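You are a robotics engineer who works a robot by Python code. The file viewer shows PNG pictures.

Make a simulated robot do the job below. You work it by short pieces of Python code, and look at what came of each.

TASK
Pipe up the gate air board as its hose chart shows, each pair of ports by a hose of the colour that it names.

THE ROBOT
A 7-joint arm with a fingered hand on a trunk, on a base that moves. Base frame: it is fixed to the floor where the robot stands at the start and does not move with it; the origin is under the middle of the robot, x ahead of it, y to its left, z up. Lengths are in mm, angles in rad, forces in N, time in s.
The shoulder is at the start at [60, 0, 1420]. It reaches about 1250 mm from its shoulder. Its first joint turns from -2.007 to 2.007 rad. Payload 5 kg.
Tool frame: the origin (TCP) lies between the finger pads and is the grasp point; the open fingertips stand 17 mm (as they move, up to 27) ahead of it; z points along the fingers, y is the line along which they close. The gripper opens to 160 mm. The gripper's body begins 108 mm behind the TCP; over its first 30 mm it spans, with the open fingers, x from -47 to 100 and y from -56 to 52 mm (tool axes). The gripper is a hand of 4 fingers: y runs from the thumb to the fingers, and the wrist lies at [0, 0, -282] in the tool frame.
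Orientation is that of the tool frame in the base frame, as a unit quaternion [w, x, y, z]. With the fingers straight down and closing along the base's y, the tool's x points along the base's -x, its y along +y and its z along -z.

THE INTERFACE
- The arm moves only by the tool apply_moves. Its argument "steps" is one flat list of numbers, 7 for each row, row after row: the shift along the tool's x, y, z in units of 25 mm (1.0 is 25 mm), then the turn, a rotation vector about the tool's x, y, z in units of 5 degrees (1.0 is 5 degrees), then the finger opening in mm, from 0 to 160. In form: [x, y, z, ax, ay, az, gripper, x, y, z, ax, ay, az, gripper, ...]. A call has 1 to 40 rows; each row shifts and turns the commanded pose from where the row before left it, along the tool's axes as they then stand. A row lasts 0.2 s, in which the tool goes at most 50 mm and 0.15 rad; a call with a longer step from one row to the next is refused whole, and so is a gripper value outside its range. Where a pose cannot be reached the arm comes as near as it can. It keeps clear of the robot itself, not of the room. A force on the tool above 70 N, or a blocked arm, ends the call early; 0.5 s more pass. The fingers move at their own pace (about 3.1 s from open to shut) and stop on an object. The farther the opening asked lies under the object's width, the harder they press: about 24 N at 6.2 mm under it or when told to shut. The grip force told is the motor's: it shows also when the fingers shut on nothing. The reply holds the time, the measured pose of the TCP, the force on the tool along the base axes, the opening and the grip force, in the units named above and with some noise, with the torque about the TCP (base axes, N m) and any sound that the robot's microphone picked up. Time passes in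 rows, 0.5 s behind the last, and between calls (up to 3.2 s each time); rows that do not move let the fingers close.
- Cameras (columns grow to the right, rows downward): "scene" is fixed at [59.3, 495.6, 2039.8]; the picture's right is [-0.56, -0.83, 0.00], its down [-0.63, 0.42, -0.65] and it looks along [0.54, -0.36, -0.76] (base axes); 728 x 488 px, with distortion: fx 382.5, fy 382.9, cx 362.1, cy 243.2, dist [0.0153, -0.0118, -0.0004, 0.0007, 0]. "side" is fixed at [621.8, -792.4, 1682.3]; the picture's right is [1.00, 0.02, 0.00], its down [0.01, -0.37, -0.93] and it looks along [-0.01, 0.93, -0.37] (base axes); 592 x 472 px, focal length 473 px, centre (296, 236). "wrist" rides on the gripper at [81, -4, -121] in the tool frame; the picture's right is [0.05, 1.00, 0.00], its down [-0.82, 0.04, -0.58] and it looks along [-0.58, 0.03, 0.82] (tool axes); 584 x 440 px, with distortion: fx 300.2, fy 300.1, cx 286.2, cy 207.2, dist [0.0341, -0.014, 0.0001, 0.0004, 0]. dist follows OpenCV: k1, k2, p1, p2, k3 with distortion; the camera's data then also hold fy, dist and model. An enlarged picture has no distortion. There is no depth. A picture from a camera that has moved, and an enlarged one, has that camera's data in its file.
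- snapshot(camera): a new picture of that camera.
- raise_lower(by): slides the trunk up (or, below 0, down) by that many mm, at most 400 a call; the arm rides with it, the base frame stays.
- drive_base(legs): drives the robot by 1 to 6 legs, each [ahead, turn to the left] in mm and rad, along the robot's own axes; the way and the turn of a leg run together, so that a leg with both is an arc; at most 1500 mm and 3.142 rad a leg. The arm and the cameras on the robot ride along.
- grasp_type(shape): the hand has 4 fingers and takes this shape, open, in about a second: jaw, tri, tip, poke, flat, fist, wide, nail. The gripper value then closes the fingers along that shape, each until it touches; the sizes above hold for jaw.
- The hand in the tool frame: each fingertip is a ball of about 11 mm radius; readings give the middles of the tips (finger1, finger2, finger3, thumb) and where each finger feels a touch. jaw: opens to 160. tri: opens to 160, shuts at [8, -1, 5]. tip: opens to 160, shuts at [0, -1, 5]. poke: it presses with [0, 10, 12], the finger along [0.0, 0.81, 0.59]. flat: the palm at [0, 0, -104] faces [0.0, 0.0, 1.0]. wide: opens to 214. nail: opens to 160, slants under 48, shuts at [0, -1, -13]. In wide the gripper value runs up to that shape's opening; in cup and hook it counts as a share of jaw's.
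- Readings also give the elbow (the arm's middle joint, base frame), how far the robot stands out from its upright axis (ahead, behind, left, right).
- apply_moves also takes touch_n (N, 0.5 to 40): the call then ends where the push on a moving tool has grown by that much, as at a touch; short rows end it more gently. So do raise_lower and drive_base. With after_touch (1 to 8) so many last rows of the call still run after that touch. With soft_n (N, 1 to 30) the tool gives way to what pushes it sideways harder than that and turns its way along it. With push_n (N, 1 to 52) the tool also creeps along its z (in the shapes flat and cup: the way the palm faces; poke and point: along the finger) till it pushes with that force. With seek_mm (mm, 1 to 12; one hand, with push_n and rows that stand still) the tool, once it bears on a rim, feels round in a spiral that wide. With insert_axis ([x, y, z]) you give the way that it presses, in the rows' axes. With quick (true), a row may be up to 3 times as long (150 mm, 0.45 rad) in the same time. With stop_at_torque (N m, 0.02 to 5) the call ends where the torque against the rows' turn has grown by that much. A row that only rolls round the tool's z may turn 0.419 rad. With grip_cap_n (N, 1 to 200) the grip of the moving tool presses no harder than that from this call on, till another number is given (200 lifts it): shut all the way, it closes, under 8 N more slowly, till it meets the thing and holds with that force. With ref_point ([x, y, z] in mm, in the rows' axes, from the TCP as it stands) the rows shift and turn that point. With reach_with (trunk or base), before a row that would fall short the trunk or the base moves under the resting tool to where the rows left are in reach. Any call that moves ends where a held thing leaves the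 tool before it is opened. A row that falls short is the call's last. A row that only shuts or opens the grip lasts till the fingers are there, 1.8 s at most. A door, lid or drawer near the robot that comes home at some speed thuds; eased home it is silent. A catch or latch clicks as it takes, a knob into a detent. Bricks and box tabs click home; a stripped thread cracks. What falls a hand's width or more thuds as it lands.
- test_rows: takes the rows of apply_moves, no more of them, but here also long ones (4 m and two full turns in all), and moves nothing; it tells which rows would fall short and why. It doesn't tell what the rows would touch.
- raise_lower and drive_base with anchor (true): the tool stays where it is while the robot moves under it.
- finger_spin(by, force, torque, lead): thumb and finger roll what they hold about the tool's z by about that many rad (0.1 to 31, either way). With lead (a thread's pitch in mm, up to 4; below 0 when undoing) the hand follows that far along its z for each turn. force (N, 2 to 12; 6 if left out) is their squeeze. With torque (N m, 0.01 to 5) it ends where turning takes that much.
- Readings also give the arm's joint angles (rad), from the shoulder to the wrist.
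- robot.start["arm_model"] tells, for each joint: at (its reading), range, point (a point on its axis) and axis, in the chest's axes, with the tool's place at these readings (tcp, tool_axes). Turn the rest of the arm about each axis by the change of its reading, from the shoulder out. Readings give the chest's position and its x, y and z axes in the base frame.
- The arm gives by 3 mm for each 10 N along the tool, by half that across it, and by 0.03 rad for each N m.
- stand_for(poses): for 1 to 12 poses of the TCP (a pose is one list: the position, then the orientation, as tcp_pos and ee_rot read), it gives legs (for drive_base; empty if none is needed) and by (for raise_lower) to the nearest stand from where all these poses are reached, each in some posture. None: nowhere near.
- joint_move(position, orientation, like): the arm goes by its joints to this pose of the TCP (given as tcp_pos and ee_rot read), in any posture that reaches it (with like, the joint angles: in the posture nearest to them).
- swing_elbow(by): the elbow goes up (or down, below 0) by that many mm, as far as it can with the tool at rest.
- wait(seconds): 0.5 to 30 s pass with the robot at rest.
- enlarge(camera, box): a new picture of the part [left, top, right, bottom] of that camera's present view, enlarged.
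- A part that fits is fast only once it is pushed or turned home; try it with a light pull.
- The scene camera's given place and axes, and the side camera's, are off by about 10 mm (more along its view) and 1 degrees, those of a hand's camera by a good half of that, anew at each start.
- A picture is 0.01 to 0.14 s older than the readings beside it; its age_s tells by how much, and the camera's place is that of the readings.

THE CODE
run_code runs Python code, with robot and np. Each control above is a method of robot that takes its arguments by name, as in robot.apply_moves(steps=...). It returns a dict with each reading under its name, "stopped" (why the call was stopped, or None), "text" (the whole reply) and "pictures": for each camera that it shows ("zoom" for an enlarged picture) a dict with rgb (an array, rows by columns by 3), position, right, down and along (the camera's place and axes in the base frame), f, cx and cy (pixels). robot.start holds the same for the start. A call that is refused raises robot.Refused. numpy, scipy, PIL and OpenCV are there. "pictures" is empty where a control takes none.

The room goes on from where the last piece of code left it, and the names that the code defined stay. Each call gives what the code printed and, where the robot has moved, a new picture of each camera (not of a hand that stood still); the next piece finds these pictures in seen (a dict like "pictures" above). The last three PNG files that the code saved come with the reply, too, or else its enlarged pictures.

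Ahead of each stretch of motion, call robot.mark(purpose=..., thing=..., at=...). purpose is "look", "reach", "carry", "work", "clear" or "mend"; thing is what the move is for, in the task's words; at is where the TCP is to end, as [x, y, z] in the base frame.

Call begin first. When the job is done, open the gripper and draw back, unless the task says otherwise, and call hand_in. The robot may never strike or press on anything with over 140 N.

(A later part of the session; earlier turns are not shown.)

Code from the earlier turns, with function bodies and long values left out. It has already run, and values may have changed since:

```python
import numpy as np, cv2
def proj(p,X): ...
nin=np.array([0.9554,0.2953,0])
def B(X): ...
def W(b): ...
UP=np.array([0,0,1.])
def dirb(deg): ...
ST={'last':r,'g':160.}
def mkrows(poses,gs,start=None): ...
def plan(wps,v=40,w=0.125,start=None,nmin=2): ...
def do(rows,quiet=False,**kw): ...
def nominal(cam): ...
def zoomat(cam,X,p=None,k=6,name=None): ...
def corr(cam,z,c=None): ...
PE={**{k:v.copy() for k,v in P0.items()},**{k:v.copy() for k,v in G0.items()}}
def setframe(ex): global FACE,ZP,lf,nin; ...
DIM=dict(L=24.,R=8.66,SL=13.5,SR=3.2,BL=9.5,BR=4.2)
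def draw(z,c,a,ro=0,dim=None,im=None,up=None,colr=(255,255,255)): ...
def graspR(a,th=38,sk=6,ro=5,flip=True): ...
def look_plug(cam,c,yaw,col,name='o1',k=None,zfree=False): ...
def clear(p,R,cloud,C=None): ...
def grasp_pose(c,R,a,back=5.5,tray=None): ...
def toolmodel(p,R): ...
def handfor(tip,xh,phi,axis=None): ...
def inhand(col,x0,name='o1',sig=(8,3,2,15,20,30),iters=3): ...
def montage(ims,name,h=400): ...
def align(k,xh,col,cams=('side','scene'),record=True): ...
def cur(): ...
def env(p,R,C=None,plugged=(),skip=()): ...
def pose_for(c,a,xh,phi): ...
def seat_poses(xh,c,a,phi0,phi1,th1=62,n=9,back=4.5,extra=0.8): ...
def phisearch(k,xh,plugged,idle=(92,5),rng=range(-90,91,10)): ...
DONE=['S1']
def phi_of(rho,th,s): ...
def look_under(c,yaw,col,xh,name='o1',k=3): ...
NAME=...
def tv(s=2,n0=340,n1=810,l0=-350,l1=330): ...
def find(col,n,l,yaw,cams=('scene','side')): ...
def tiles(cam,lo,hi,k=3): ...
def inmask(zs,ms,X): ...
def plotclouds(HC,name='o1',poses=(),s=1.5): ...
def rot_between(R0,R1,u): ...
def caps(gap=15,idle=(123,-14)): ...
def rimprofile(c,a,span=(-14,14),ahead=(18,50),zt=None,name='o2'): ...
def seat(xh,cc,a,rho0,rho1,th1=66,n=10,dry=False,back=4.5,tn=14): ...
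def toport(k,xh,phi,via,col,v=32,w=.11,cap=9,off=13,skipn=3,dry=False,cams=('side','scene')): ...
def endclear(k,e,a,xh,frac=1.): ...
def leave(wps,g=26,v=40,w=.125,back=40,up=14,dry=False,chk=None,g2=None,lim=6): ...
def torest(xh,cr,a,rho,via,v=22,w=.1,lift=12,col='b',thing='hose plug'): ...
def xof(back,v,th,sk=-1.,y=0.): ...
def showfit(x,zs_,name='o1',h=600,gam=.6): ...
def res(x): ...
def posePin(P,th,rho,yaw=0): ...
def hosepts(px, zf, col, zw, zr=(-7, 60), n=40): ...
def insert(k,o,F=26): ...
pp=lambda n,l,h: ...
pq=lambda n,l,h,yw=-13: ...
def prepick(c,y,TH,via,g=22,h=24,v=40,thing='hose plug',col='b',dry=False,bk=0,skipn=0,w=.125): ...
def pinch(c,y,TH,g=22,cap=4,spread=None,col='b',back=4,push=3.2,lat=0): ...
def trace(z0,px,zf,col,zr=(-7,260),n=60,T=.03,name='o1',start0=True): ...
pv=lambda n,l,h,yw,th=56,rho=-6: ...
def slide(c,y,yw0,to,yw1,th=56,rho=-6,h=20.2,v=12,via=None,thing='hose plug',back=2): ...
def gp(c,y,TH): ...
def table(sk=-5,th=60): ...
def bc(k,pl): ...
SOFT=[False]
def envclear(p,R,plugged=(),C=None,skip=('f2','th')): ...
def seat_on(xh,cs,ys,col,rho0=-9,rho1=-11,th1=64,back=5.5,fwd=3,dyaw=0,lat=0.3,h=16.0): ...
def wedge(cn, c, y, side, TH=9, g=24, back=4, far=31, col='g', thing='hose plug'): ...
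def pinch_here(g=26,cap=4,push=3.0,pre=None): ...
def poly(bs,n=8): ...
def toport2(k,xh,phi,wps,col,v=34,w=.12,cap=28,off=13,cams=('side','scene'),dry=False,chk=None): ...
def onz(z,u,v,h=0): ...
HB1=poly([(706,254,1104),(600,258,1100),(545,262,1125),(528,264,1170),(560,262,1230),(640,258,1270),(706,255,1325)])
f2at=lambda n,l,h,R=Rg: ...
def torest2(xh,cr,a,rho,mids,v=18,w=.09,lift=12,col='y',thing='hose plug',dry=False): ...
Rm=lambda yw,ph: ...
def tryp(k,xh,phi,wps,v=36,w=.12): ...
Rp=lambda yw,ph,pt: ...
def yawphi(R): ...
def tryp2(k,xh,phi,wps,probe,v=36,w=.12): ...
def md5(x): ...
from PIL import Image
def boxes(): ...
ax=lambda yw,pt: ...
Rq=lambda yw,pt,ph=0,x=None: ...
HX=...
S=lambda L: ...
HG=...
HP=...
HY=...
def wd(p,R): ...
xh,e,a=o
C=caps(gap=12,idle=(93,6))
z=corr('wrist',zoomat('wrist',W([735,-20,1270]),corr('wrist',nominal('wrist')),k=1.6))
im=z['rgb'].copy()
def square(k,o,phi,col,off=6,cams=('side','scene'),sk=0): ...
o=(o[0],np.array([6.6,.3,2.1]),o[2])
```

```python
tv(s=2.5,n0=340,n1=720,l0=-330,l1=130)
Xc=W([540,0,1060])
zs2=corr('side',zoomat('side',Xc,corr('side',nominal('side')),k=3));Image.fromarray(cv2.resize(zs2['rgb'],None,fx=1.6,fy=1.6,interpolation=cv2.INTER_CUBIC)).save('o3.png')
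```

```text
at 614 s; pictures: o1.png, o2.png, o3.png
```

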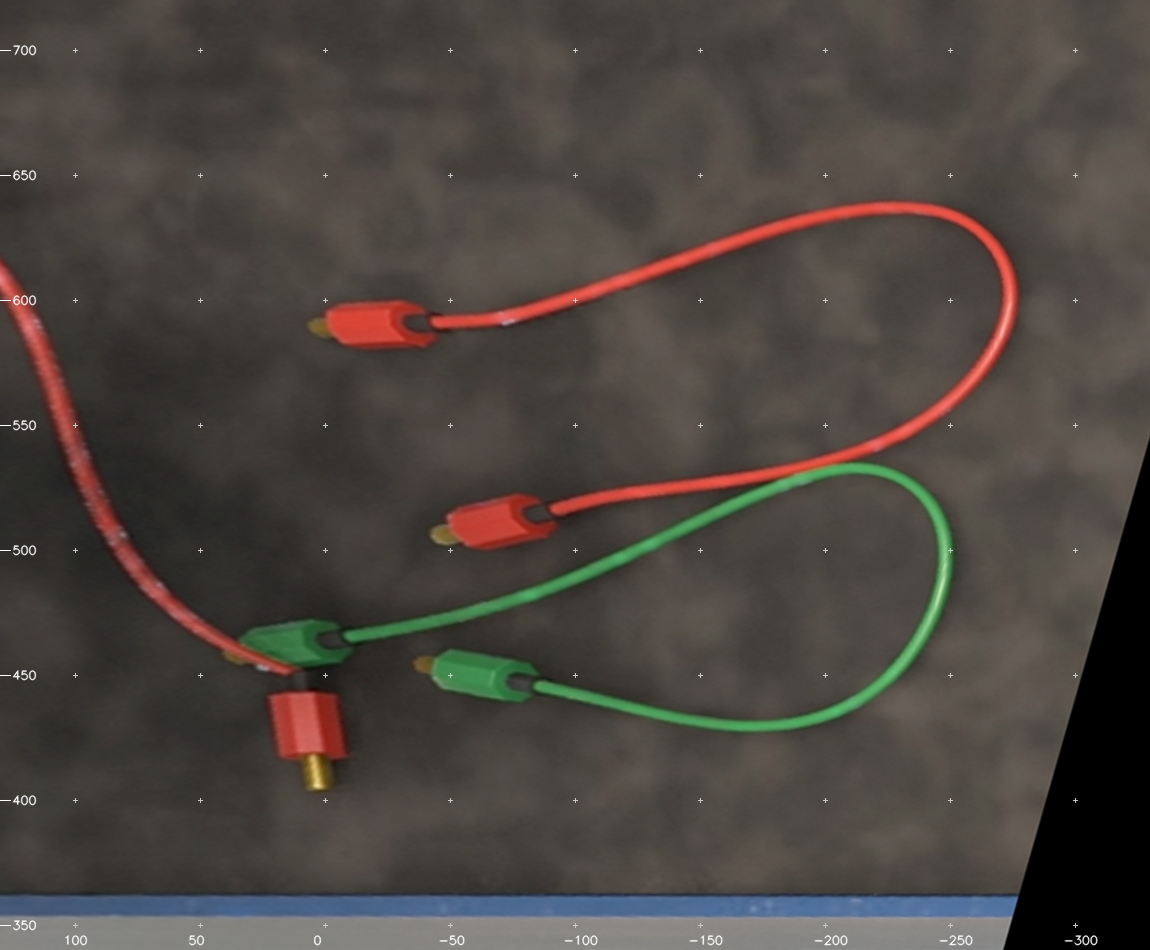

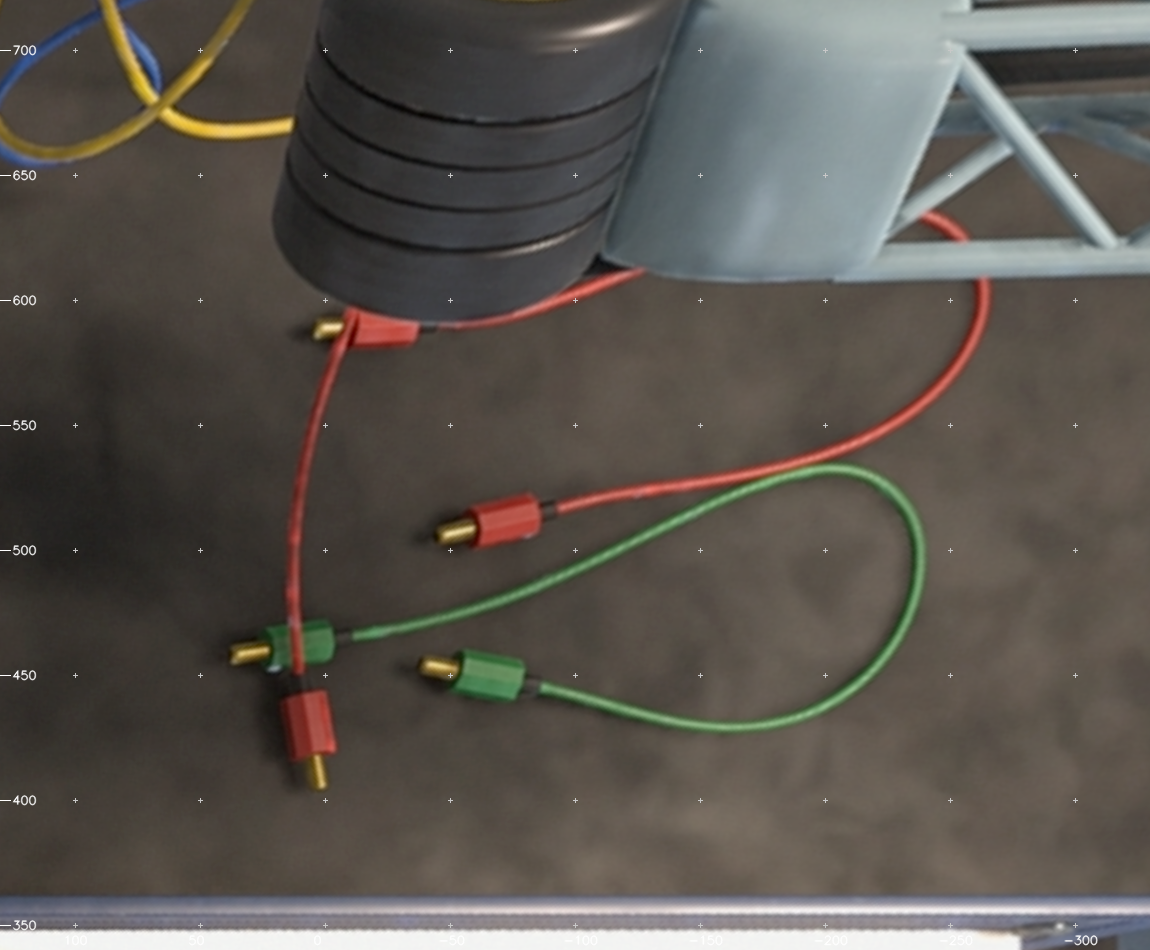

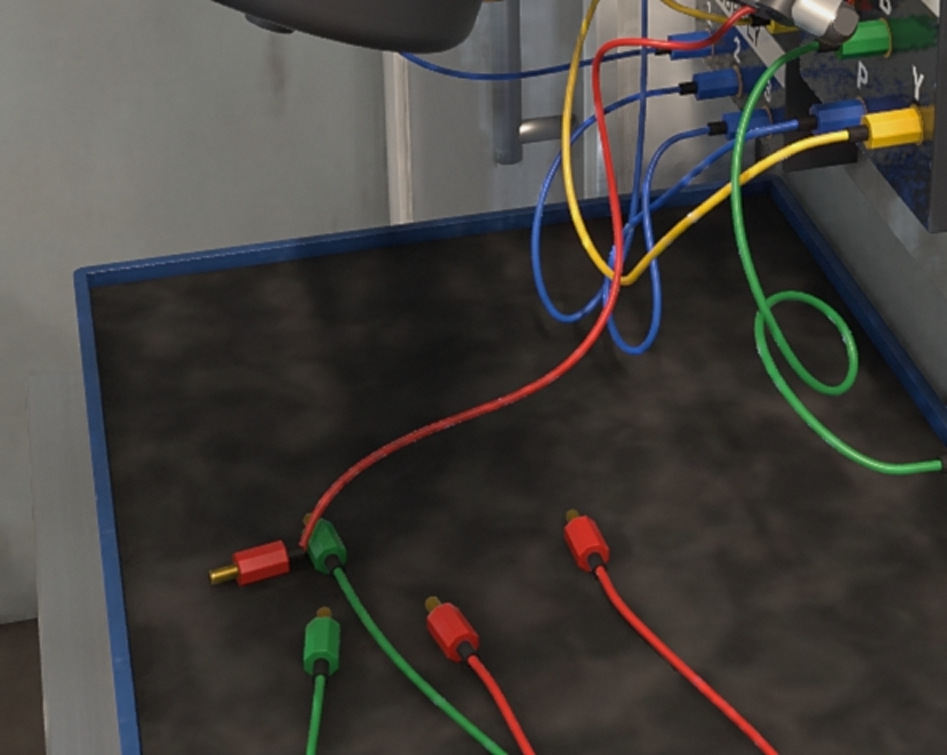

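```python
cK,yK=find('r',430,7,-170);cGa,yGa=find('g',463,10,100);cGb,yGb=find('g',450,-66,80);cRb,yRb=find('r',511,-72,102);cRa,yRa=find('r',590,-24,90)
HR=poly([(704,29,1230),(670,33,1222),(640,42,1218),(610,45,1215),(603,28,1170),(602,20,1120),(595,22,1080),(560,22,1055),(520,18,1038),(480,13,1015),(460,11,990),(452,10,970)])
im=zs2['rgb'].copy()
for u in proj(zs2,HR): cv2.circle(im,(int(u[0]),int(u[1])),1,(255,255,255),-1)
Image.fromarray(im).save('o1.png')
HALL=np.vstack([HX,HY,HB1,HG,HP,HR[8:-14]])
p,R=cur();b0=B(p);a=dirb(yK);Rg=graspR(a,9,0,-1.8);pg=grasp_pose(cK,Rg,a,back=3)
wps=[(W(b0+[-75,22,75]),Rp(-8,-30,10)),(W([550,50,1295]),Rp(-62,-10,30)),(W([455,18,1150]),Rp(-135,0,42)),(pg+UP*26,Rg)]
leave(wps,g=19,g2=21,back=34,up=10,chk=HALL,dry=True,v=44,w=.13)
```

```text
scene plug [ 429.8    6.3 -170.3] moved [-0.2 -0.7] fit 84
side plug [ 429.8    7.1 -169.7] moved [-0.2  0.1] fit 15
scene plug [462.   11.2 100.5] moved [-1.   1.2] fit 173
side plug [462.2  10.1  99.7] moved [-0.8  0.1] fit 94
scene plug [449.9 -64.3  79.8] moved [-0.1  1.7] fit 82
side plug [449.7 -65.   79.5] moved [-0.3  1. ] fit 29
scene plug [511.6 -70.6 103.2] moved [0.6 1.4] fit 67
side plug [511.5 -71.2 103.4] moved [0.5 0.8] fit 36
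scene plug [587.7 -20.2  87.4] moved [-2.3  3.8] fit 159
side plug [590.2 -23.2  93. ] moved [0.2 0.8] fit 43
rows 31 min clear 25 (28.1, 'f2/tray') [56.0, 58.8, 61.1, 64.1, 67.6, 71.7, 76.6, 82.5, 89.5, 98.0, 107.8, 118.4, 130.3, 133.8, 132.5, 126.8, 123.5, 124.1, 128.9, 137.7, 149.7, 131.2, 96.9, 59.3, 35.9, 28.1, 28.1]
hose [6.3, 8.8, 12.8, 45.3, 62.7, 65.0, 67.3, 69.7, 72.0, 72.2, 71.6, 71.5, 72.1, 73.5, 74.3, 75.0, 76.8, 77.8, 77.8, 76.7, 80.5, 89.1, 95.0, 93.8, 80.6, 55.8, 36.5, 35.6, 37.6, 37.6]
at 614 s; pictures: scene, wrist, side, o1.png
```

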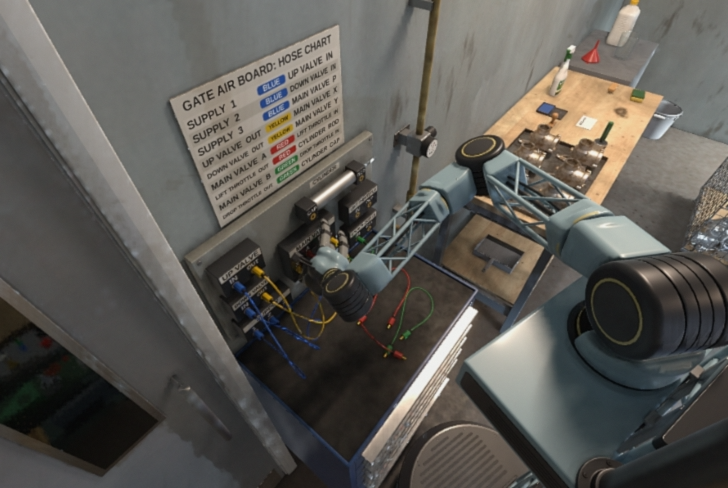

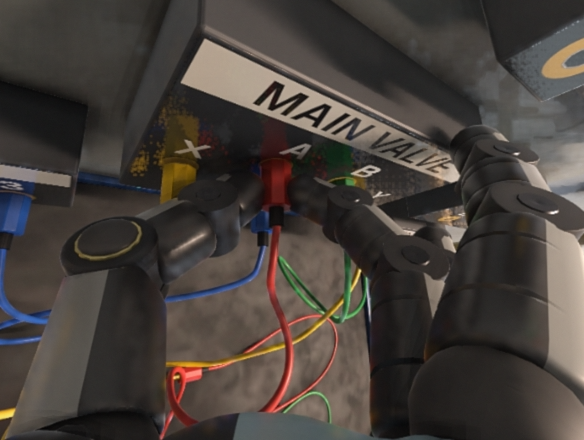

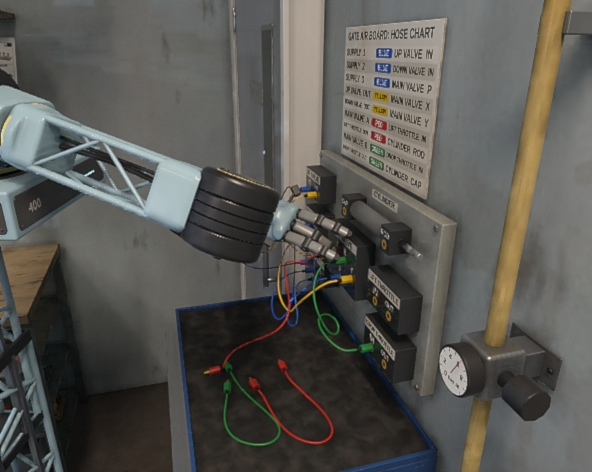

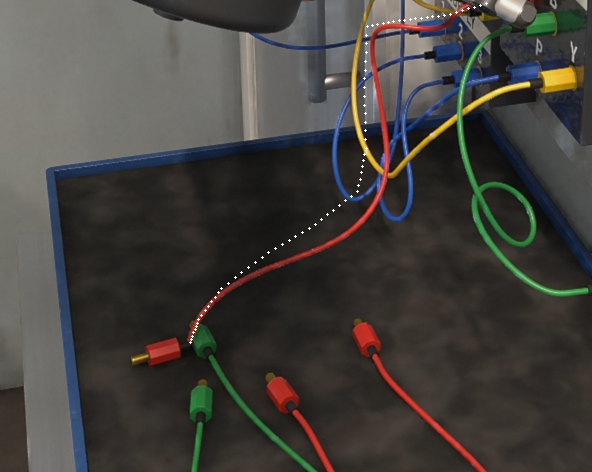

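```python
xp=np.array([1.,0,11.5,8,-2.5,0]);xe_=xof(5.8,0,60,sk=-3)
for th in (50,60): phisearch('LI',xof(5.8,0,th,sk=-3),DONE,idle=(94,4.5),rng=range(-110,61,10))
def chain(ps,start=None): 
    return robot.test_rows(steps=mkrows(ps,[0]*len(ps),start=start))['text'][:260].replace('\n',' ')
base=plan([(p-R[:,2]*34,R)]+wps,44,.13)[2::3]+[(pg,Rg)]
for nm,cs,ys in (('g2a',cGa,yGa),('r2b',cRb,yRb)):
    a_=dirb(ys-180);cc=cs+UP*16;ph=pose_for(cc+UP*7,a_,xp,-9);sp,_=seat_poses(xp,cc,a_,phi_of(-9,8,-2.5),phi_of(-11,62,-2.5),th1=62,n=4,back=5.8)
    mid=(pg+UP*25,rot_between(Rg,ph[1],.5));pi,Ri=handfor(PE['LI']-nin*13,xe_,-55)
    tail=[(W([520,-60,1120]),handfor(np.zeros(3),xe_,-15,axis=dirb(-62))[1]),(W([610,-140,1210]),handfor(np.zeros(3),xe_,-38,axis=dirb(-28))[1]),(pi-nin*22,Ri),(pi+nin*28,Ri)]
    print(nm,len(base),chain(base+[mid,ph]+sp+tail));print(env(*sp[-1],caps(gap=13,idle=(112,-6)),DONE),clear(*sp[-1],np.vstack([HX,HY,HB1,HG,HP]),caps(gap=13,idle=(112,-6))))
```

```text
LI -110:4(cam/Y) -100:0(palm/Y) -90:-20(cam/B) -80:5(cam/B) -70:8(f1/rod) -60:11(f1/rod) -50:17(f1/rod) -40:7(f1/lift) -30:-6(f1/lift) -20:-10(f1/lift) -10:-9(f1/lift) 0:-7(f1/lift) 10:-7(f1/lift) 20:-7(f1/lift) 30:4(f1/lift) 40:-7(f1/drop) 50:-10(f1/drop) 60:-10(f1/drop)
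LI -110:10(cam/Y) -100:7(cam/B) -90:1(cam/B) -80:7(f1/rod) -70:8(f1/rod) -60:12(f1/rod) -50:18(f1/lift) -40:8(f1/lift) -30:-4(f1/lift) -20:-7(f1/lift) -10:-7(f1/lift) 0:-5(f1/lift) 10:-5(f1/lift) 20:-3(f1/lift) 30:8(f1/lift) 40:-5(f1/drop) 50:-7(f1/drop) 60:-7(f1/drop)
g2a 10 every row is in reach fingertips at the last pose, as now bent (base frame): [[772.0, 4.0, 1304.0], [753.0, 31.0, 1227.0], [755.0, -42.0, 1269.0], [747.0, 50.0, 1203.0]]
{'f2': (15.7, 'tray'), 'th': (7.9, 'tray'), 'f1': (56.0, 'rimF'), 'f3': (6.6, 'rimF'), 'cam': (111.4, 'tray'), 'palm': (26.6, 'tray')} {'f2': 181.2, 'th': 108.3, 'f1': 171.3, 'f3': 199.5, 'cam': 107.6, 'palm': 50.7}
r2b 10 every row is in reach fingertips at the last pose, as now bent (base frame): [[772.0, 4.0, 1304.0], [753.0, 31.0, 1226.0], [755.0, -42.0, 1269.0], [747.0, 50.0, 1203.0]]
{'f2': (15.7, 'tray'), 'th': (7.9, 'tray'), 'f1': (66.0, 'tray'), 'f3': (13.7, 'tray'), 'cam': (111.4, 'tray'), 'palm': (26.6, 'tray')} {'f2': 135.6, 'th': 81.5, 'f1': 126.7, 'f3': 153.8, 'cam': 69.3, 'palm': 44.6}
at 614 s; pictures: scene, wrist, side
```

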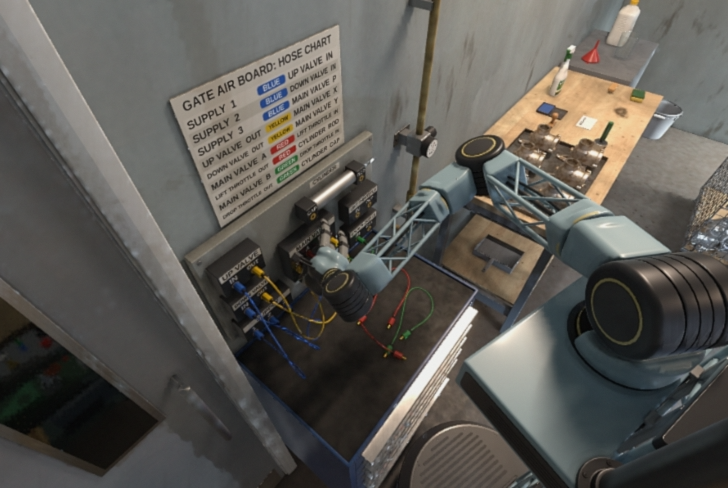

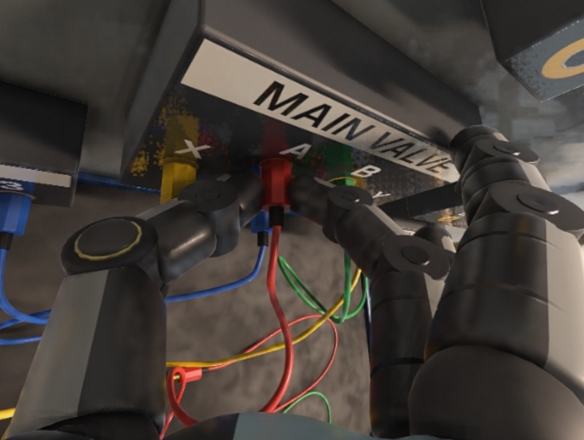

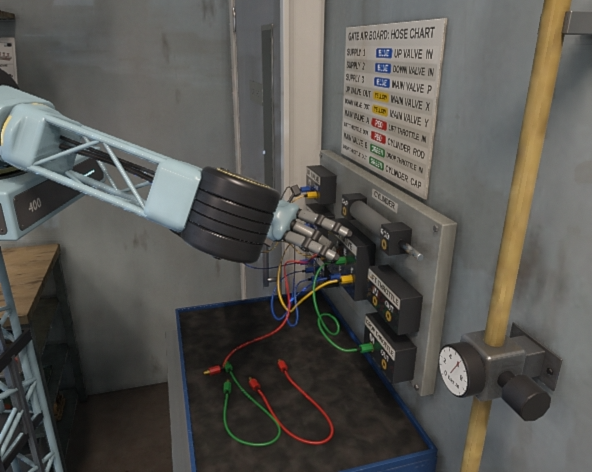

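```python
r=leave(wps,g=19,g2=21,back=34,up=10,v=44,w=.13)
if r: cK,yK=look_plug('wrist',cK,yK,'r');cGa,yGa=look_plug('wrist',cGa,yGa,'g',name='o2')
```

```text
rows 31 min clear 25 (28.1, 'f2/tray') [56.0, 58.8, 61.1, 64.1, 67.6, 71.7, 76.6, 82.5, 89.5, 98.0, 107.8, 118.4, 130.3, 133.8, 132.5, 126.8, 123.5, 124.1, 128.9, 137.7, 149.7, 131.2, 96.9, 59.3, 35.9, 28.1, 28.1]
stopped: None | B [ 434.1    6.  1003.4]
{'time': 620.8, 'tcp_pos': [412.6, 134.9, 1003.4], 'ft_force': [-0.4, 0.6, -0.2], 'wrist_torque': [-0.01, -0.01, -0.01], 'width': 20.0, 'grasp_force': 0.1, 'fingertips': [[29.6, 122.9, -13.7], [0.1, 20.6, 6.2], [-30.0, 125.2, -14.9], [-0.4, -22.7, 3.7]], 'joint angles': [0.686, 1.833, 0.984, 2.183, 1.131, -1.367, 2.731], 'elbow': [451.7, -273.9, 1438.0]}
["joints allow a turn about the tool's z of: [0.0, -6.283]", 'stops so far: 1, the hardest at 77 N']
err [ 0.6 -1.1 -1.6]
wrist plug [ 433.     7.5 -170.4] moved [3.2 1.2] fit 10
wrist plug [465.4  12.6  98.4] moved [3.5 1.4] fit 90
at 621 s; pictures: scene, wrist, side, o1.png, o2.png
```

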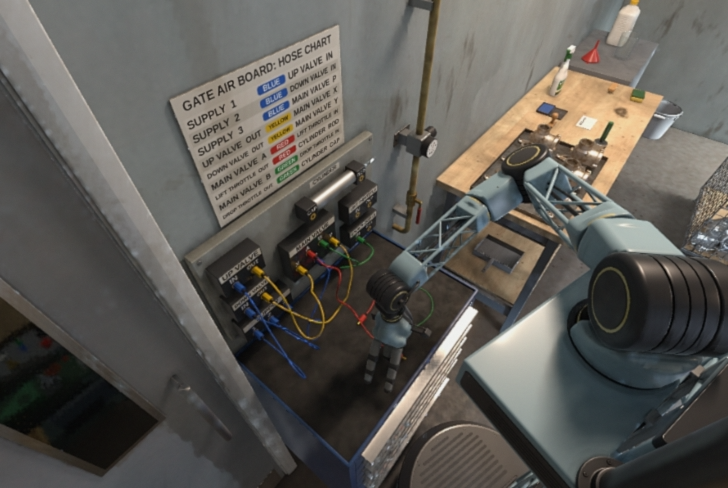

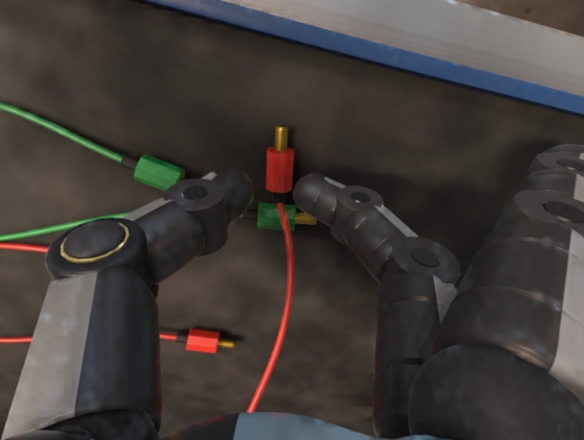

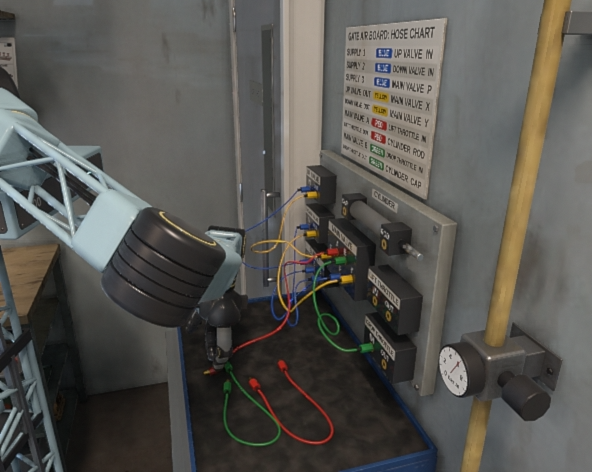

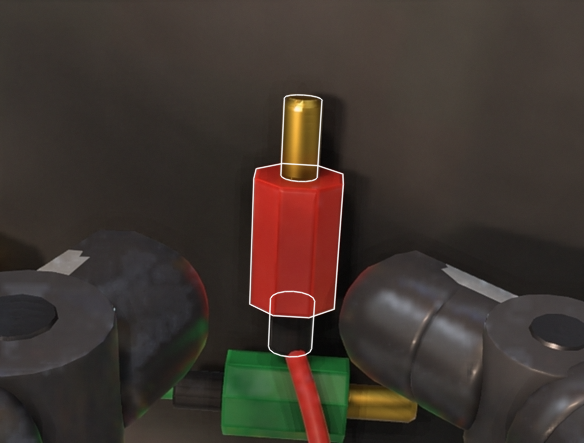

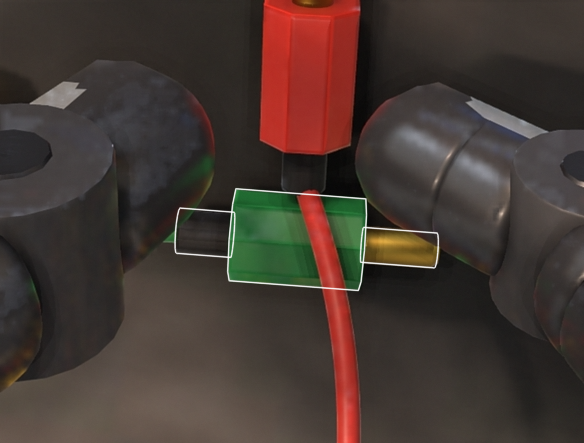

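```python
robot.mark(purpose='reach',thing='red hose plug for LIFT THROTTLE IN',at=[float(x) for x in grasp_pose(cK,Rg,dirb(yK),back=4)])
xh=pinch(cK,yK,9,g=21,col='r',back=4,push=3)
```

```text
down [435.6  10.1 980.4] [0.7, -0.5, 0.0] []
stopped: None | B [435.5   9.3 978.9]
{'time': 624.5, 'tcp_pos': [413.0, 138.5, 978.9], 'ft_force': [0.4, -1.0, 3.6], 'wrist_torque': [0.11, 0.04, 0.04], 'width': 10.8, 'grasp_force': 3.5, 'fingertips': [[29.9, 109.9, -4.4], [0.1, 16.3, 5.7], [-30.5, 106.3, -1.9], [0.3, -17.0, 3.6]], 'joint angles': [0.654, 1.838, 0.949, 2.143, 1.121, -1.328, 2.738], 'elbow': [459.9, -262.8, 1434.7]}
['mean force: [-0.32, 0.54, 2.58]', 'touch: [-, [-2.5, 9.7, 12.3], -, [-0.9, -7.7, 8.6]]', "joints allow a turn about the tool's z of: [0.0, -6.283]", 'stops so far: 1, the hardest at 77 N']
x0 [ 0.9  0.  10.   9.   0.   0. ]
in hand [ 2.   0.1 10.8  8.9 -0.3 -1. ] fit 26 tip [406.2   4.7 967.7] pitch 0.2 yaw -169.8
at 625 s; pictures: scene, wrist, side, o1.png
```

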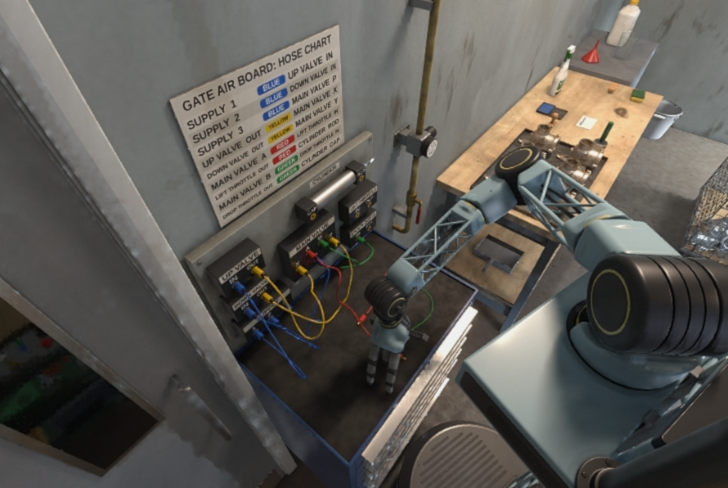

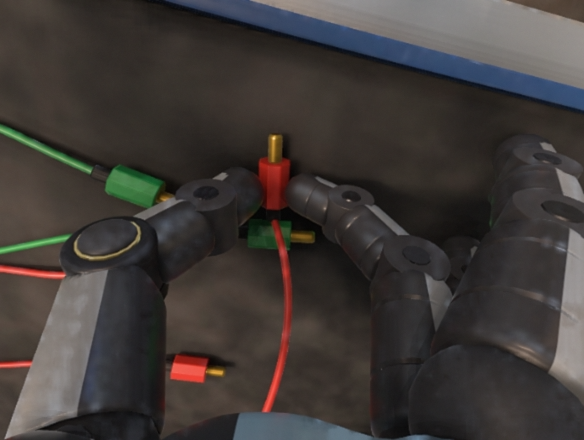

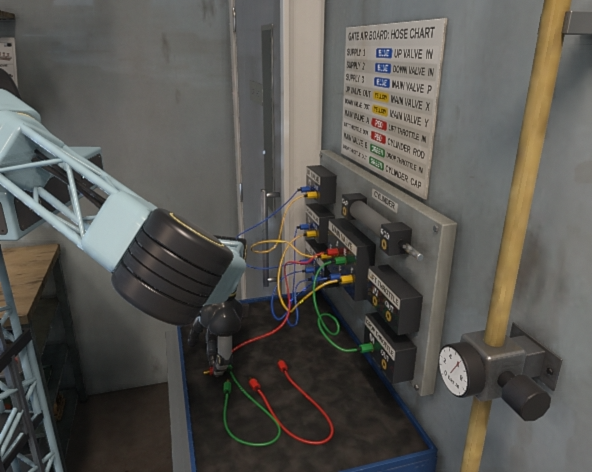

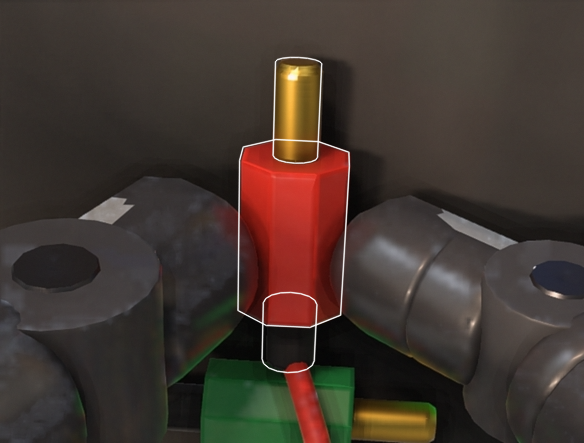

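```python
ys=yGa-180;xpre=xh.copy()
xh1=torest2(xh,cGa+dirb(ys)*2+UP*16.4,dirb(ys),-9,[([442,9,1001],.15,0),([456,12,1006],.7,0)],col='r',thing='red hose plug',v=14)
if xh1 is not None: cs,ys2=look_under(cGa,yGa,'g',xh1,name='o2')
```

```text
23 min 2 (18.4, 'f1/tray')
stopped: None | B [ 466.4   14.1 1002. ]
{'time': 629.3, 'tcp_pos': [441.1, 152.3, 1002.0], 'ft_force': [0.6, -0.8, -1.7], 'wrist_torque': [0.0, -0.04, 0.02], 'width': 10.7, 'grasp_force': 3.7, 'fingertips': [[30.7, 106.0, -1.5], [0.1, 16.3, 5.7], [-30.0, 105.2, -0.7], [0.3, -17.0, 3.6]], 'joint angles': [0.407, 1.614, 0.874, 2.112, 1.26, -1.203, 1.34], 'elbow': [528.9, -166.8, 1533.0]}
['touch: [-, [0.0, 8.2, 8.9], -, [-1.3, -8.1, 9.1]]', "joints allow a turn about the tool's z of: [1.745, -4.538]", 'stops so far: 1, the hardest at 77 N']
in hand [ 1.8  0.5 11.4  8.6 -1.5 -0.8] fit 24 tip [467.9 -15.6 992.2] pitch 0.2 yaw -80.8
under [454.6  13.7 129.9] moved [-10.8   1.1] fit 27 held [463.8   9.7 992.1]
at 629 s; pictures: scene, wrist, side, o1.png, o2.png
```

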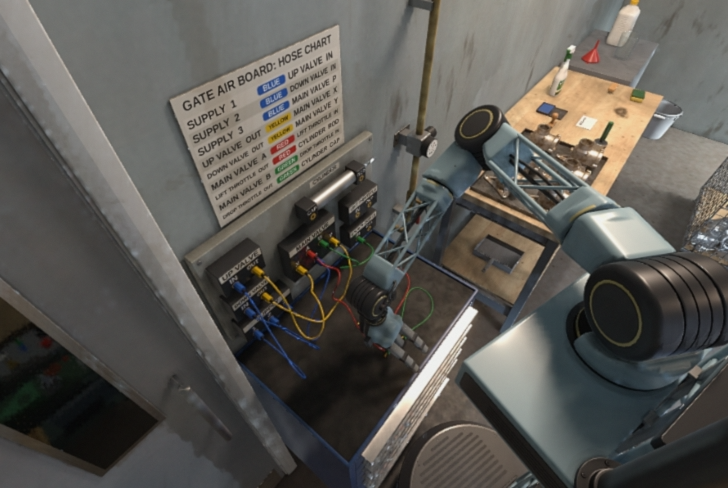

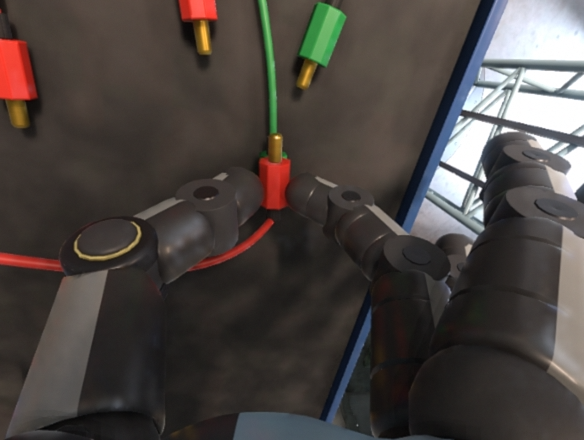

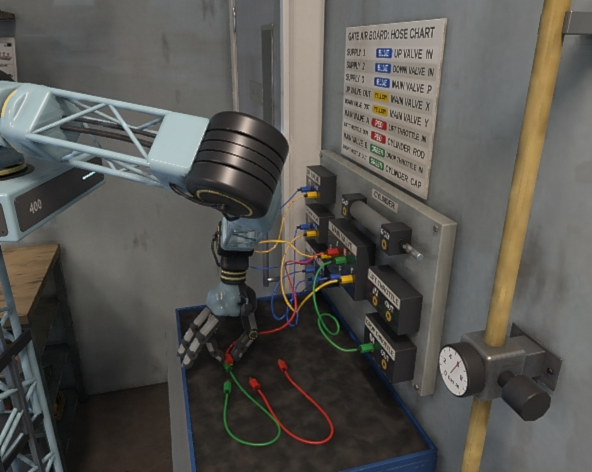

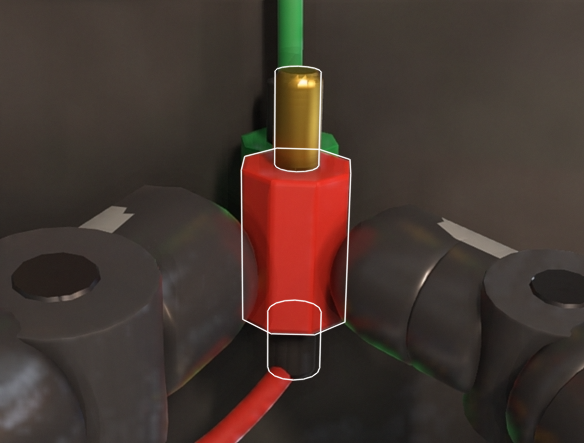

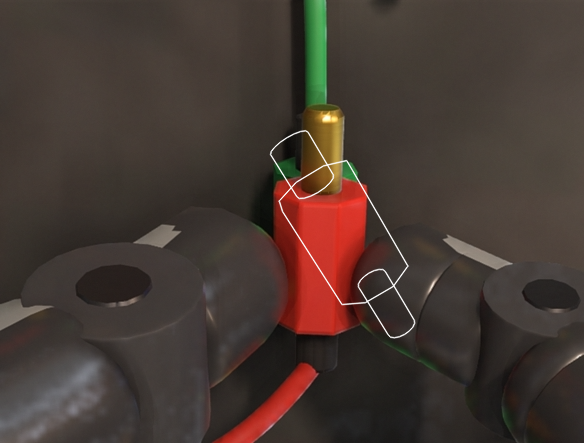

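```python
z=corr('wrist',zoomat('wrist',cGa+dirb(yGa)*-8,corr('wrist',nominal('wrist')),k=5))
montage([draw(z,W([n_,l_,ZP]),dirb(99),0,DIM) for n_,l_ in ((465.4,12.6),(463.8,11),(462.2,10.1))],'o1',h=440)
z2=corr('side',zoomat('side',cGa+UP*10,corr('side',nominal('side')),k=14));im=draw(z2,W([462.2,10.1,ZP]),dirb(99.7),0,DIM);Image.fromarray(im).save('o2.png')
```

```text
at 629 s; pictures: o1.png, o2.png
```

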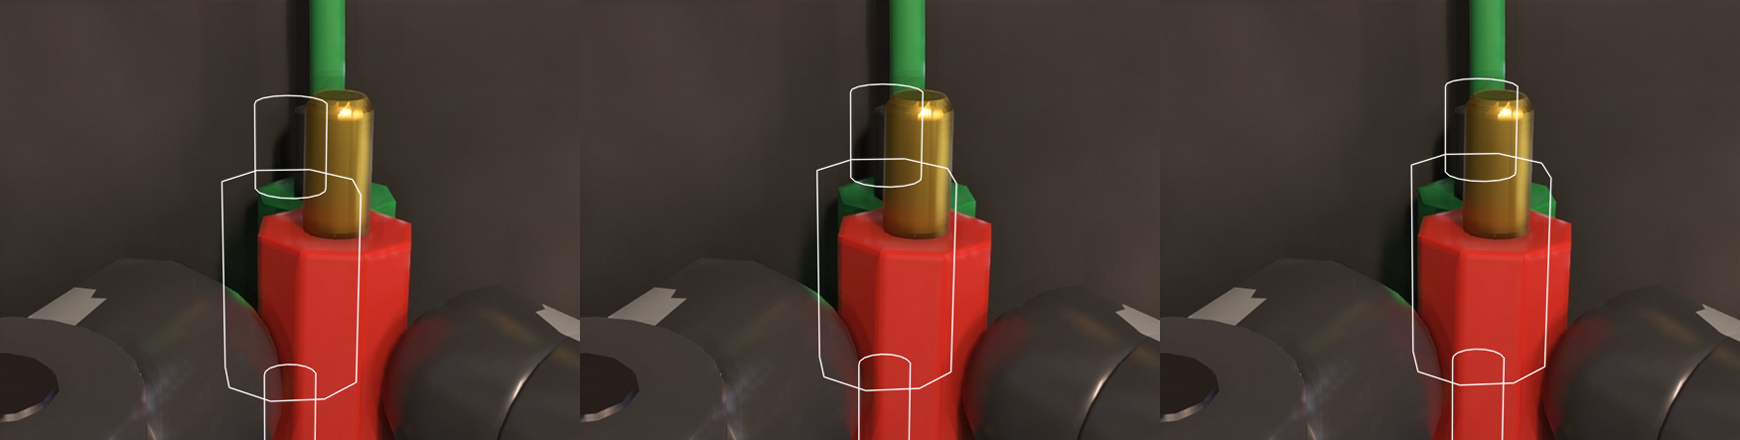

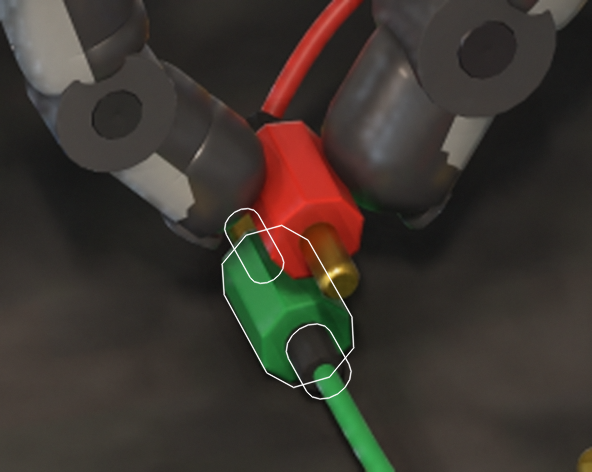

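```python
cs=W([461.1,13.2,ZP]);ys=-81
xh=seat_on(xh1,cs,ys,'r',th1=60,back=6,fwd=2)
```

```text
low {'f2': 15.9, 'th': 7.7, 'f1': 68.3, 'f3': 17.0, 'cam': 114.9, 'palm': 31.8} env (np.float64(31.7), 'palm', 'tray') (np.float64(38.7), 'f1', 'rimF')
stopped: None | B [462.9  21.6 985.2]
{'time': 633.2, 'tcp_pos': [435.5, 158.4, 985.2], 'ft_force': [-0.3, -0.5, -0.6], 'wrist_torque': [-0.02, -0.03, 0.0], 'width': 9.7, 'grasp_force': 1.4, 'fingertips': [[29.8, 115.9, -6.2], [0.7, 16.3, 5.7], [-30.2, 117.5, -8.8], [-0.1, -16.1, 5.0]], 'joint angles': [-0.283, 1.702, 0.625, 1.758, 1.508, -1.712, 1.635], 'elbow': [526.7, 163.8, 1486.9]}
['touch: [-, [-0.3, 9.1, 6.4], -, [-1.1, -6.8, 5.2]]', "joints allow a turn about the tool's z of: [1.396, -4.538]", 'stops so far: 1, the hardest at 77 N']
in hand [ 2.1  1.2 10.7 56.2 -3.3 10.2] fit 54 tip [466.8 -12.4 983.5] pitch 3.7 yaw -79.6
at 633 s; pictures: scene, wrist, side, o1.png
```

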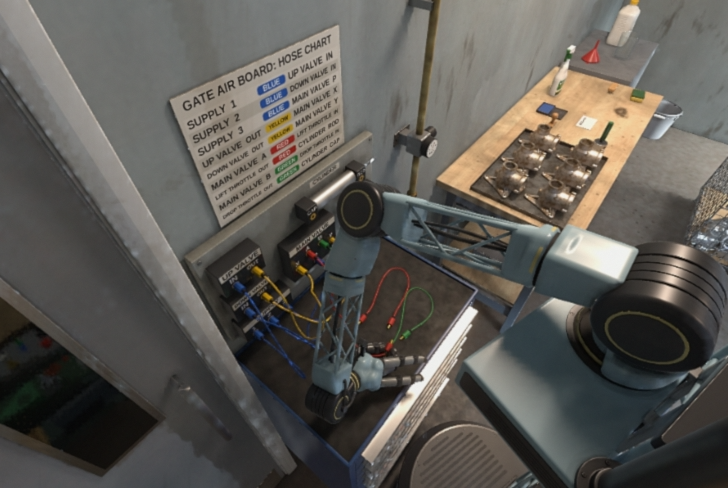

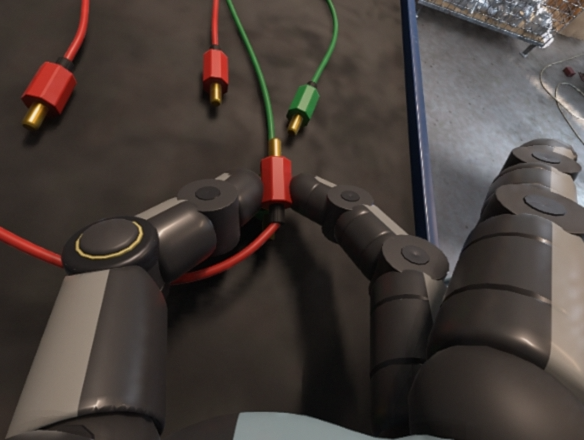

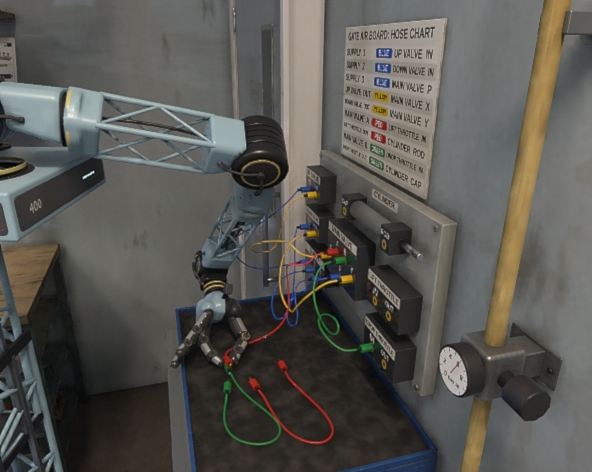

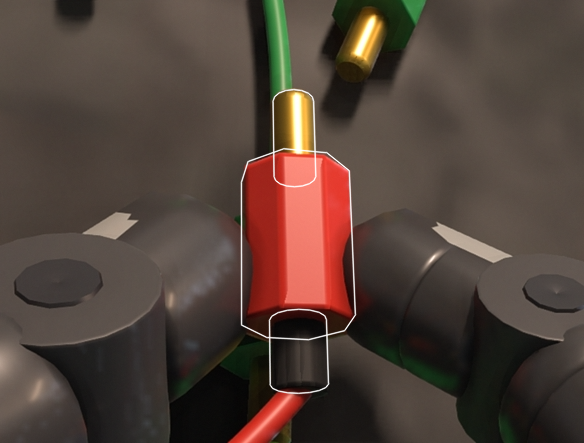

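```python
HALL=np.vstack([HX,HY,HB1,HG,HP]);p,R=cur();CH=np.array(ST['last']['chest position'])
phisearch('LI',xh,DONE,idle=(94,4.5),rng=range(-65,-34,5))
wps=[(p+W([0,-3,28]),R),(W([505,-55,1095]),Rp(-66,-18,6)),(W([595,-140,1195]),Rp(-32,-38,6))]
print(tryp('LI',xh,-50,wps));toport2('LI',xh,-50,wps,'r',dry=True,chk=HALL,v=36)
pi,Ri=handfor(PE['LI']-nin*13,xh,-50);print([round(wd(*x)) for x in plan(wps+[(pi-nin*22,Ri),(pi,Ri)],36,.12)])
```

```text
LI -65:10(f1/rod) -60:12(f1/rod) -55:15(f1/rod) -50:18(f1/lift) -45:14(f1/lift) -40:8(f1/lift) -35:2(f1/lift)
(19, 'every row is in reach fingertips at the last pose, as now bent (base frame): [[767.0, -16.0, 1318.0], [752.0, ')
18 min 17 (27.7, 'f1/lift') [4.4, 28.4, 59.2, 88.7, 100.8, 87.0, 77.0, 72.0, 57.8, 47.5, 40.7, 38.6, 39.5, 41.4, 43.2, 44.9, 33.9, 27.7]
hose [34.1, 27.9, 40.1, 55.0, 48.3, 42.9, 40.0, 38.1, 38.8, 39.0, 36.4, 35.2, 36.9, 39.6, 41.8, 43.9, 41.2, 40.3]
every row is in reach
fingertips at the last pose, as now bent (base frame): [[738.0, -25.0, 1318.0], [723.0, 20.0, 1224.0], [715.0, -69.0, 1284.0], [716.0, 43.0, 1203.0]]
[674, 652, 613, 579, 551, 537, 524, 511, 501, 493, 486, 476, 466, 460, 458, 465, 479, 485]
at 633 s; pictures: scene, wrist, side
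```

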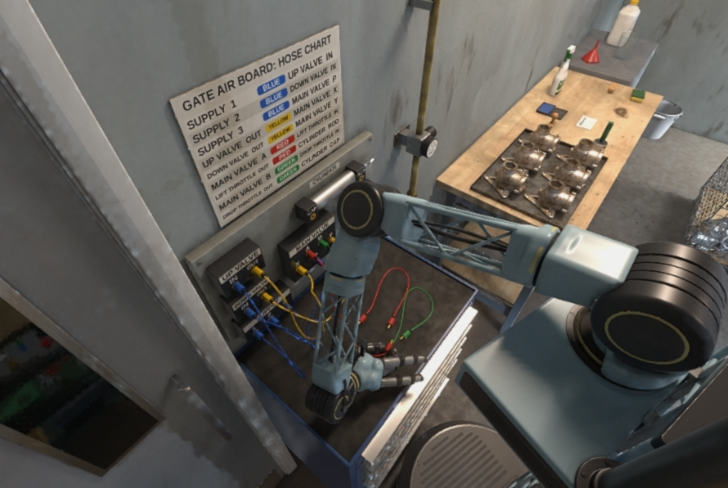

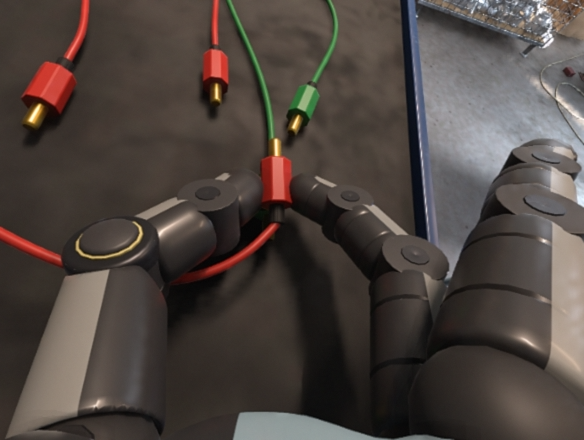

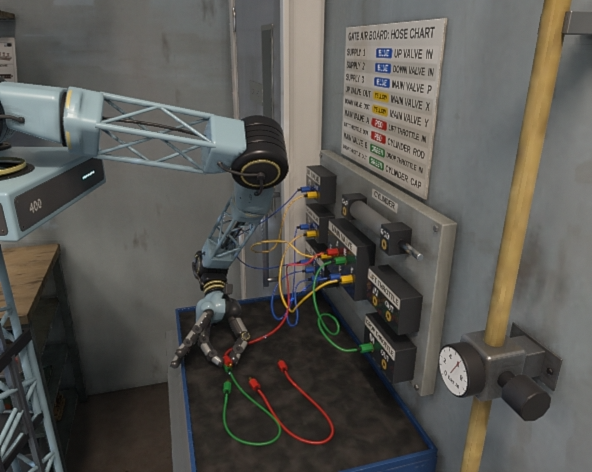

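```python
o=toport2('LI',xh,-50,wps,'r',v=36)
```

```text
18 min 17 (27.7, 'f1/lift') [4.4, 28.4, 59.2, 88.7, 100.8, 87.0, 77.0, 72.0, 57.8, 47.5, 40.7, 38.6, 39.5, 41.4, 43.2, 44.9, 33.9, 27.7]
stopped: None | B [ 693.6 -180.2 1215.1]
{'time': 637.4, 'tcp_pos': [715.8, 34.4, 1215.1], 'ft_force': [0.4, 0.5, 0.0], 'wrist_torque': [-0.02, -0.01, -0.01], 'width': 6.4, 'grasp_force': 11.5, 'fingertips': [[29.7, 94.2, 5.1], [0.5, 15.0, 5.7], [-29.5, 94.0, 4.8], [-0.3, -14.8, 3.9]], 'joint angles': [-0.087, 1.122, 0.098, 2.255, 0.312, -1.454, 0.7], 'elbow': [524.7, 44.6, 1771.4]}
['touch: [-, [0.4, 9.0, 6.3], -, [-0.1, -7.4, 5.0]]', "joints allow a turn about the tool's z of: [3.491, -3.84]", 'stops so far: 1, the hardest at 77 N']
err [ 2.1  1.3 -0.7] [0.14 0.11 0.39]
in hand [ 2.   1.3 10.3 53.1 -4.1  2.5] fit 77 tip [ 726.3 -184.5 1213.4] pitch 1.6 yaw 3.0
wrist ring off [-0.1  2. ] q 0.62; side ring off [0. 0.] q 0.42; scene ring off [-0.1 -0. ] q 0.5; side depth -1.8 score 0.15 lever 0.85; scene depth -2.0 score 0.57 lever 0.13; 
port - tip [13.  -2.7 -0.9] depth shift -1.8
at 637 s; pictures: scene, wrist, side, o1.png, o2.png
```

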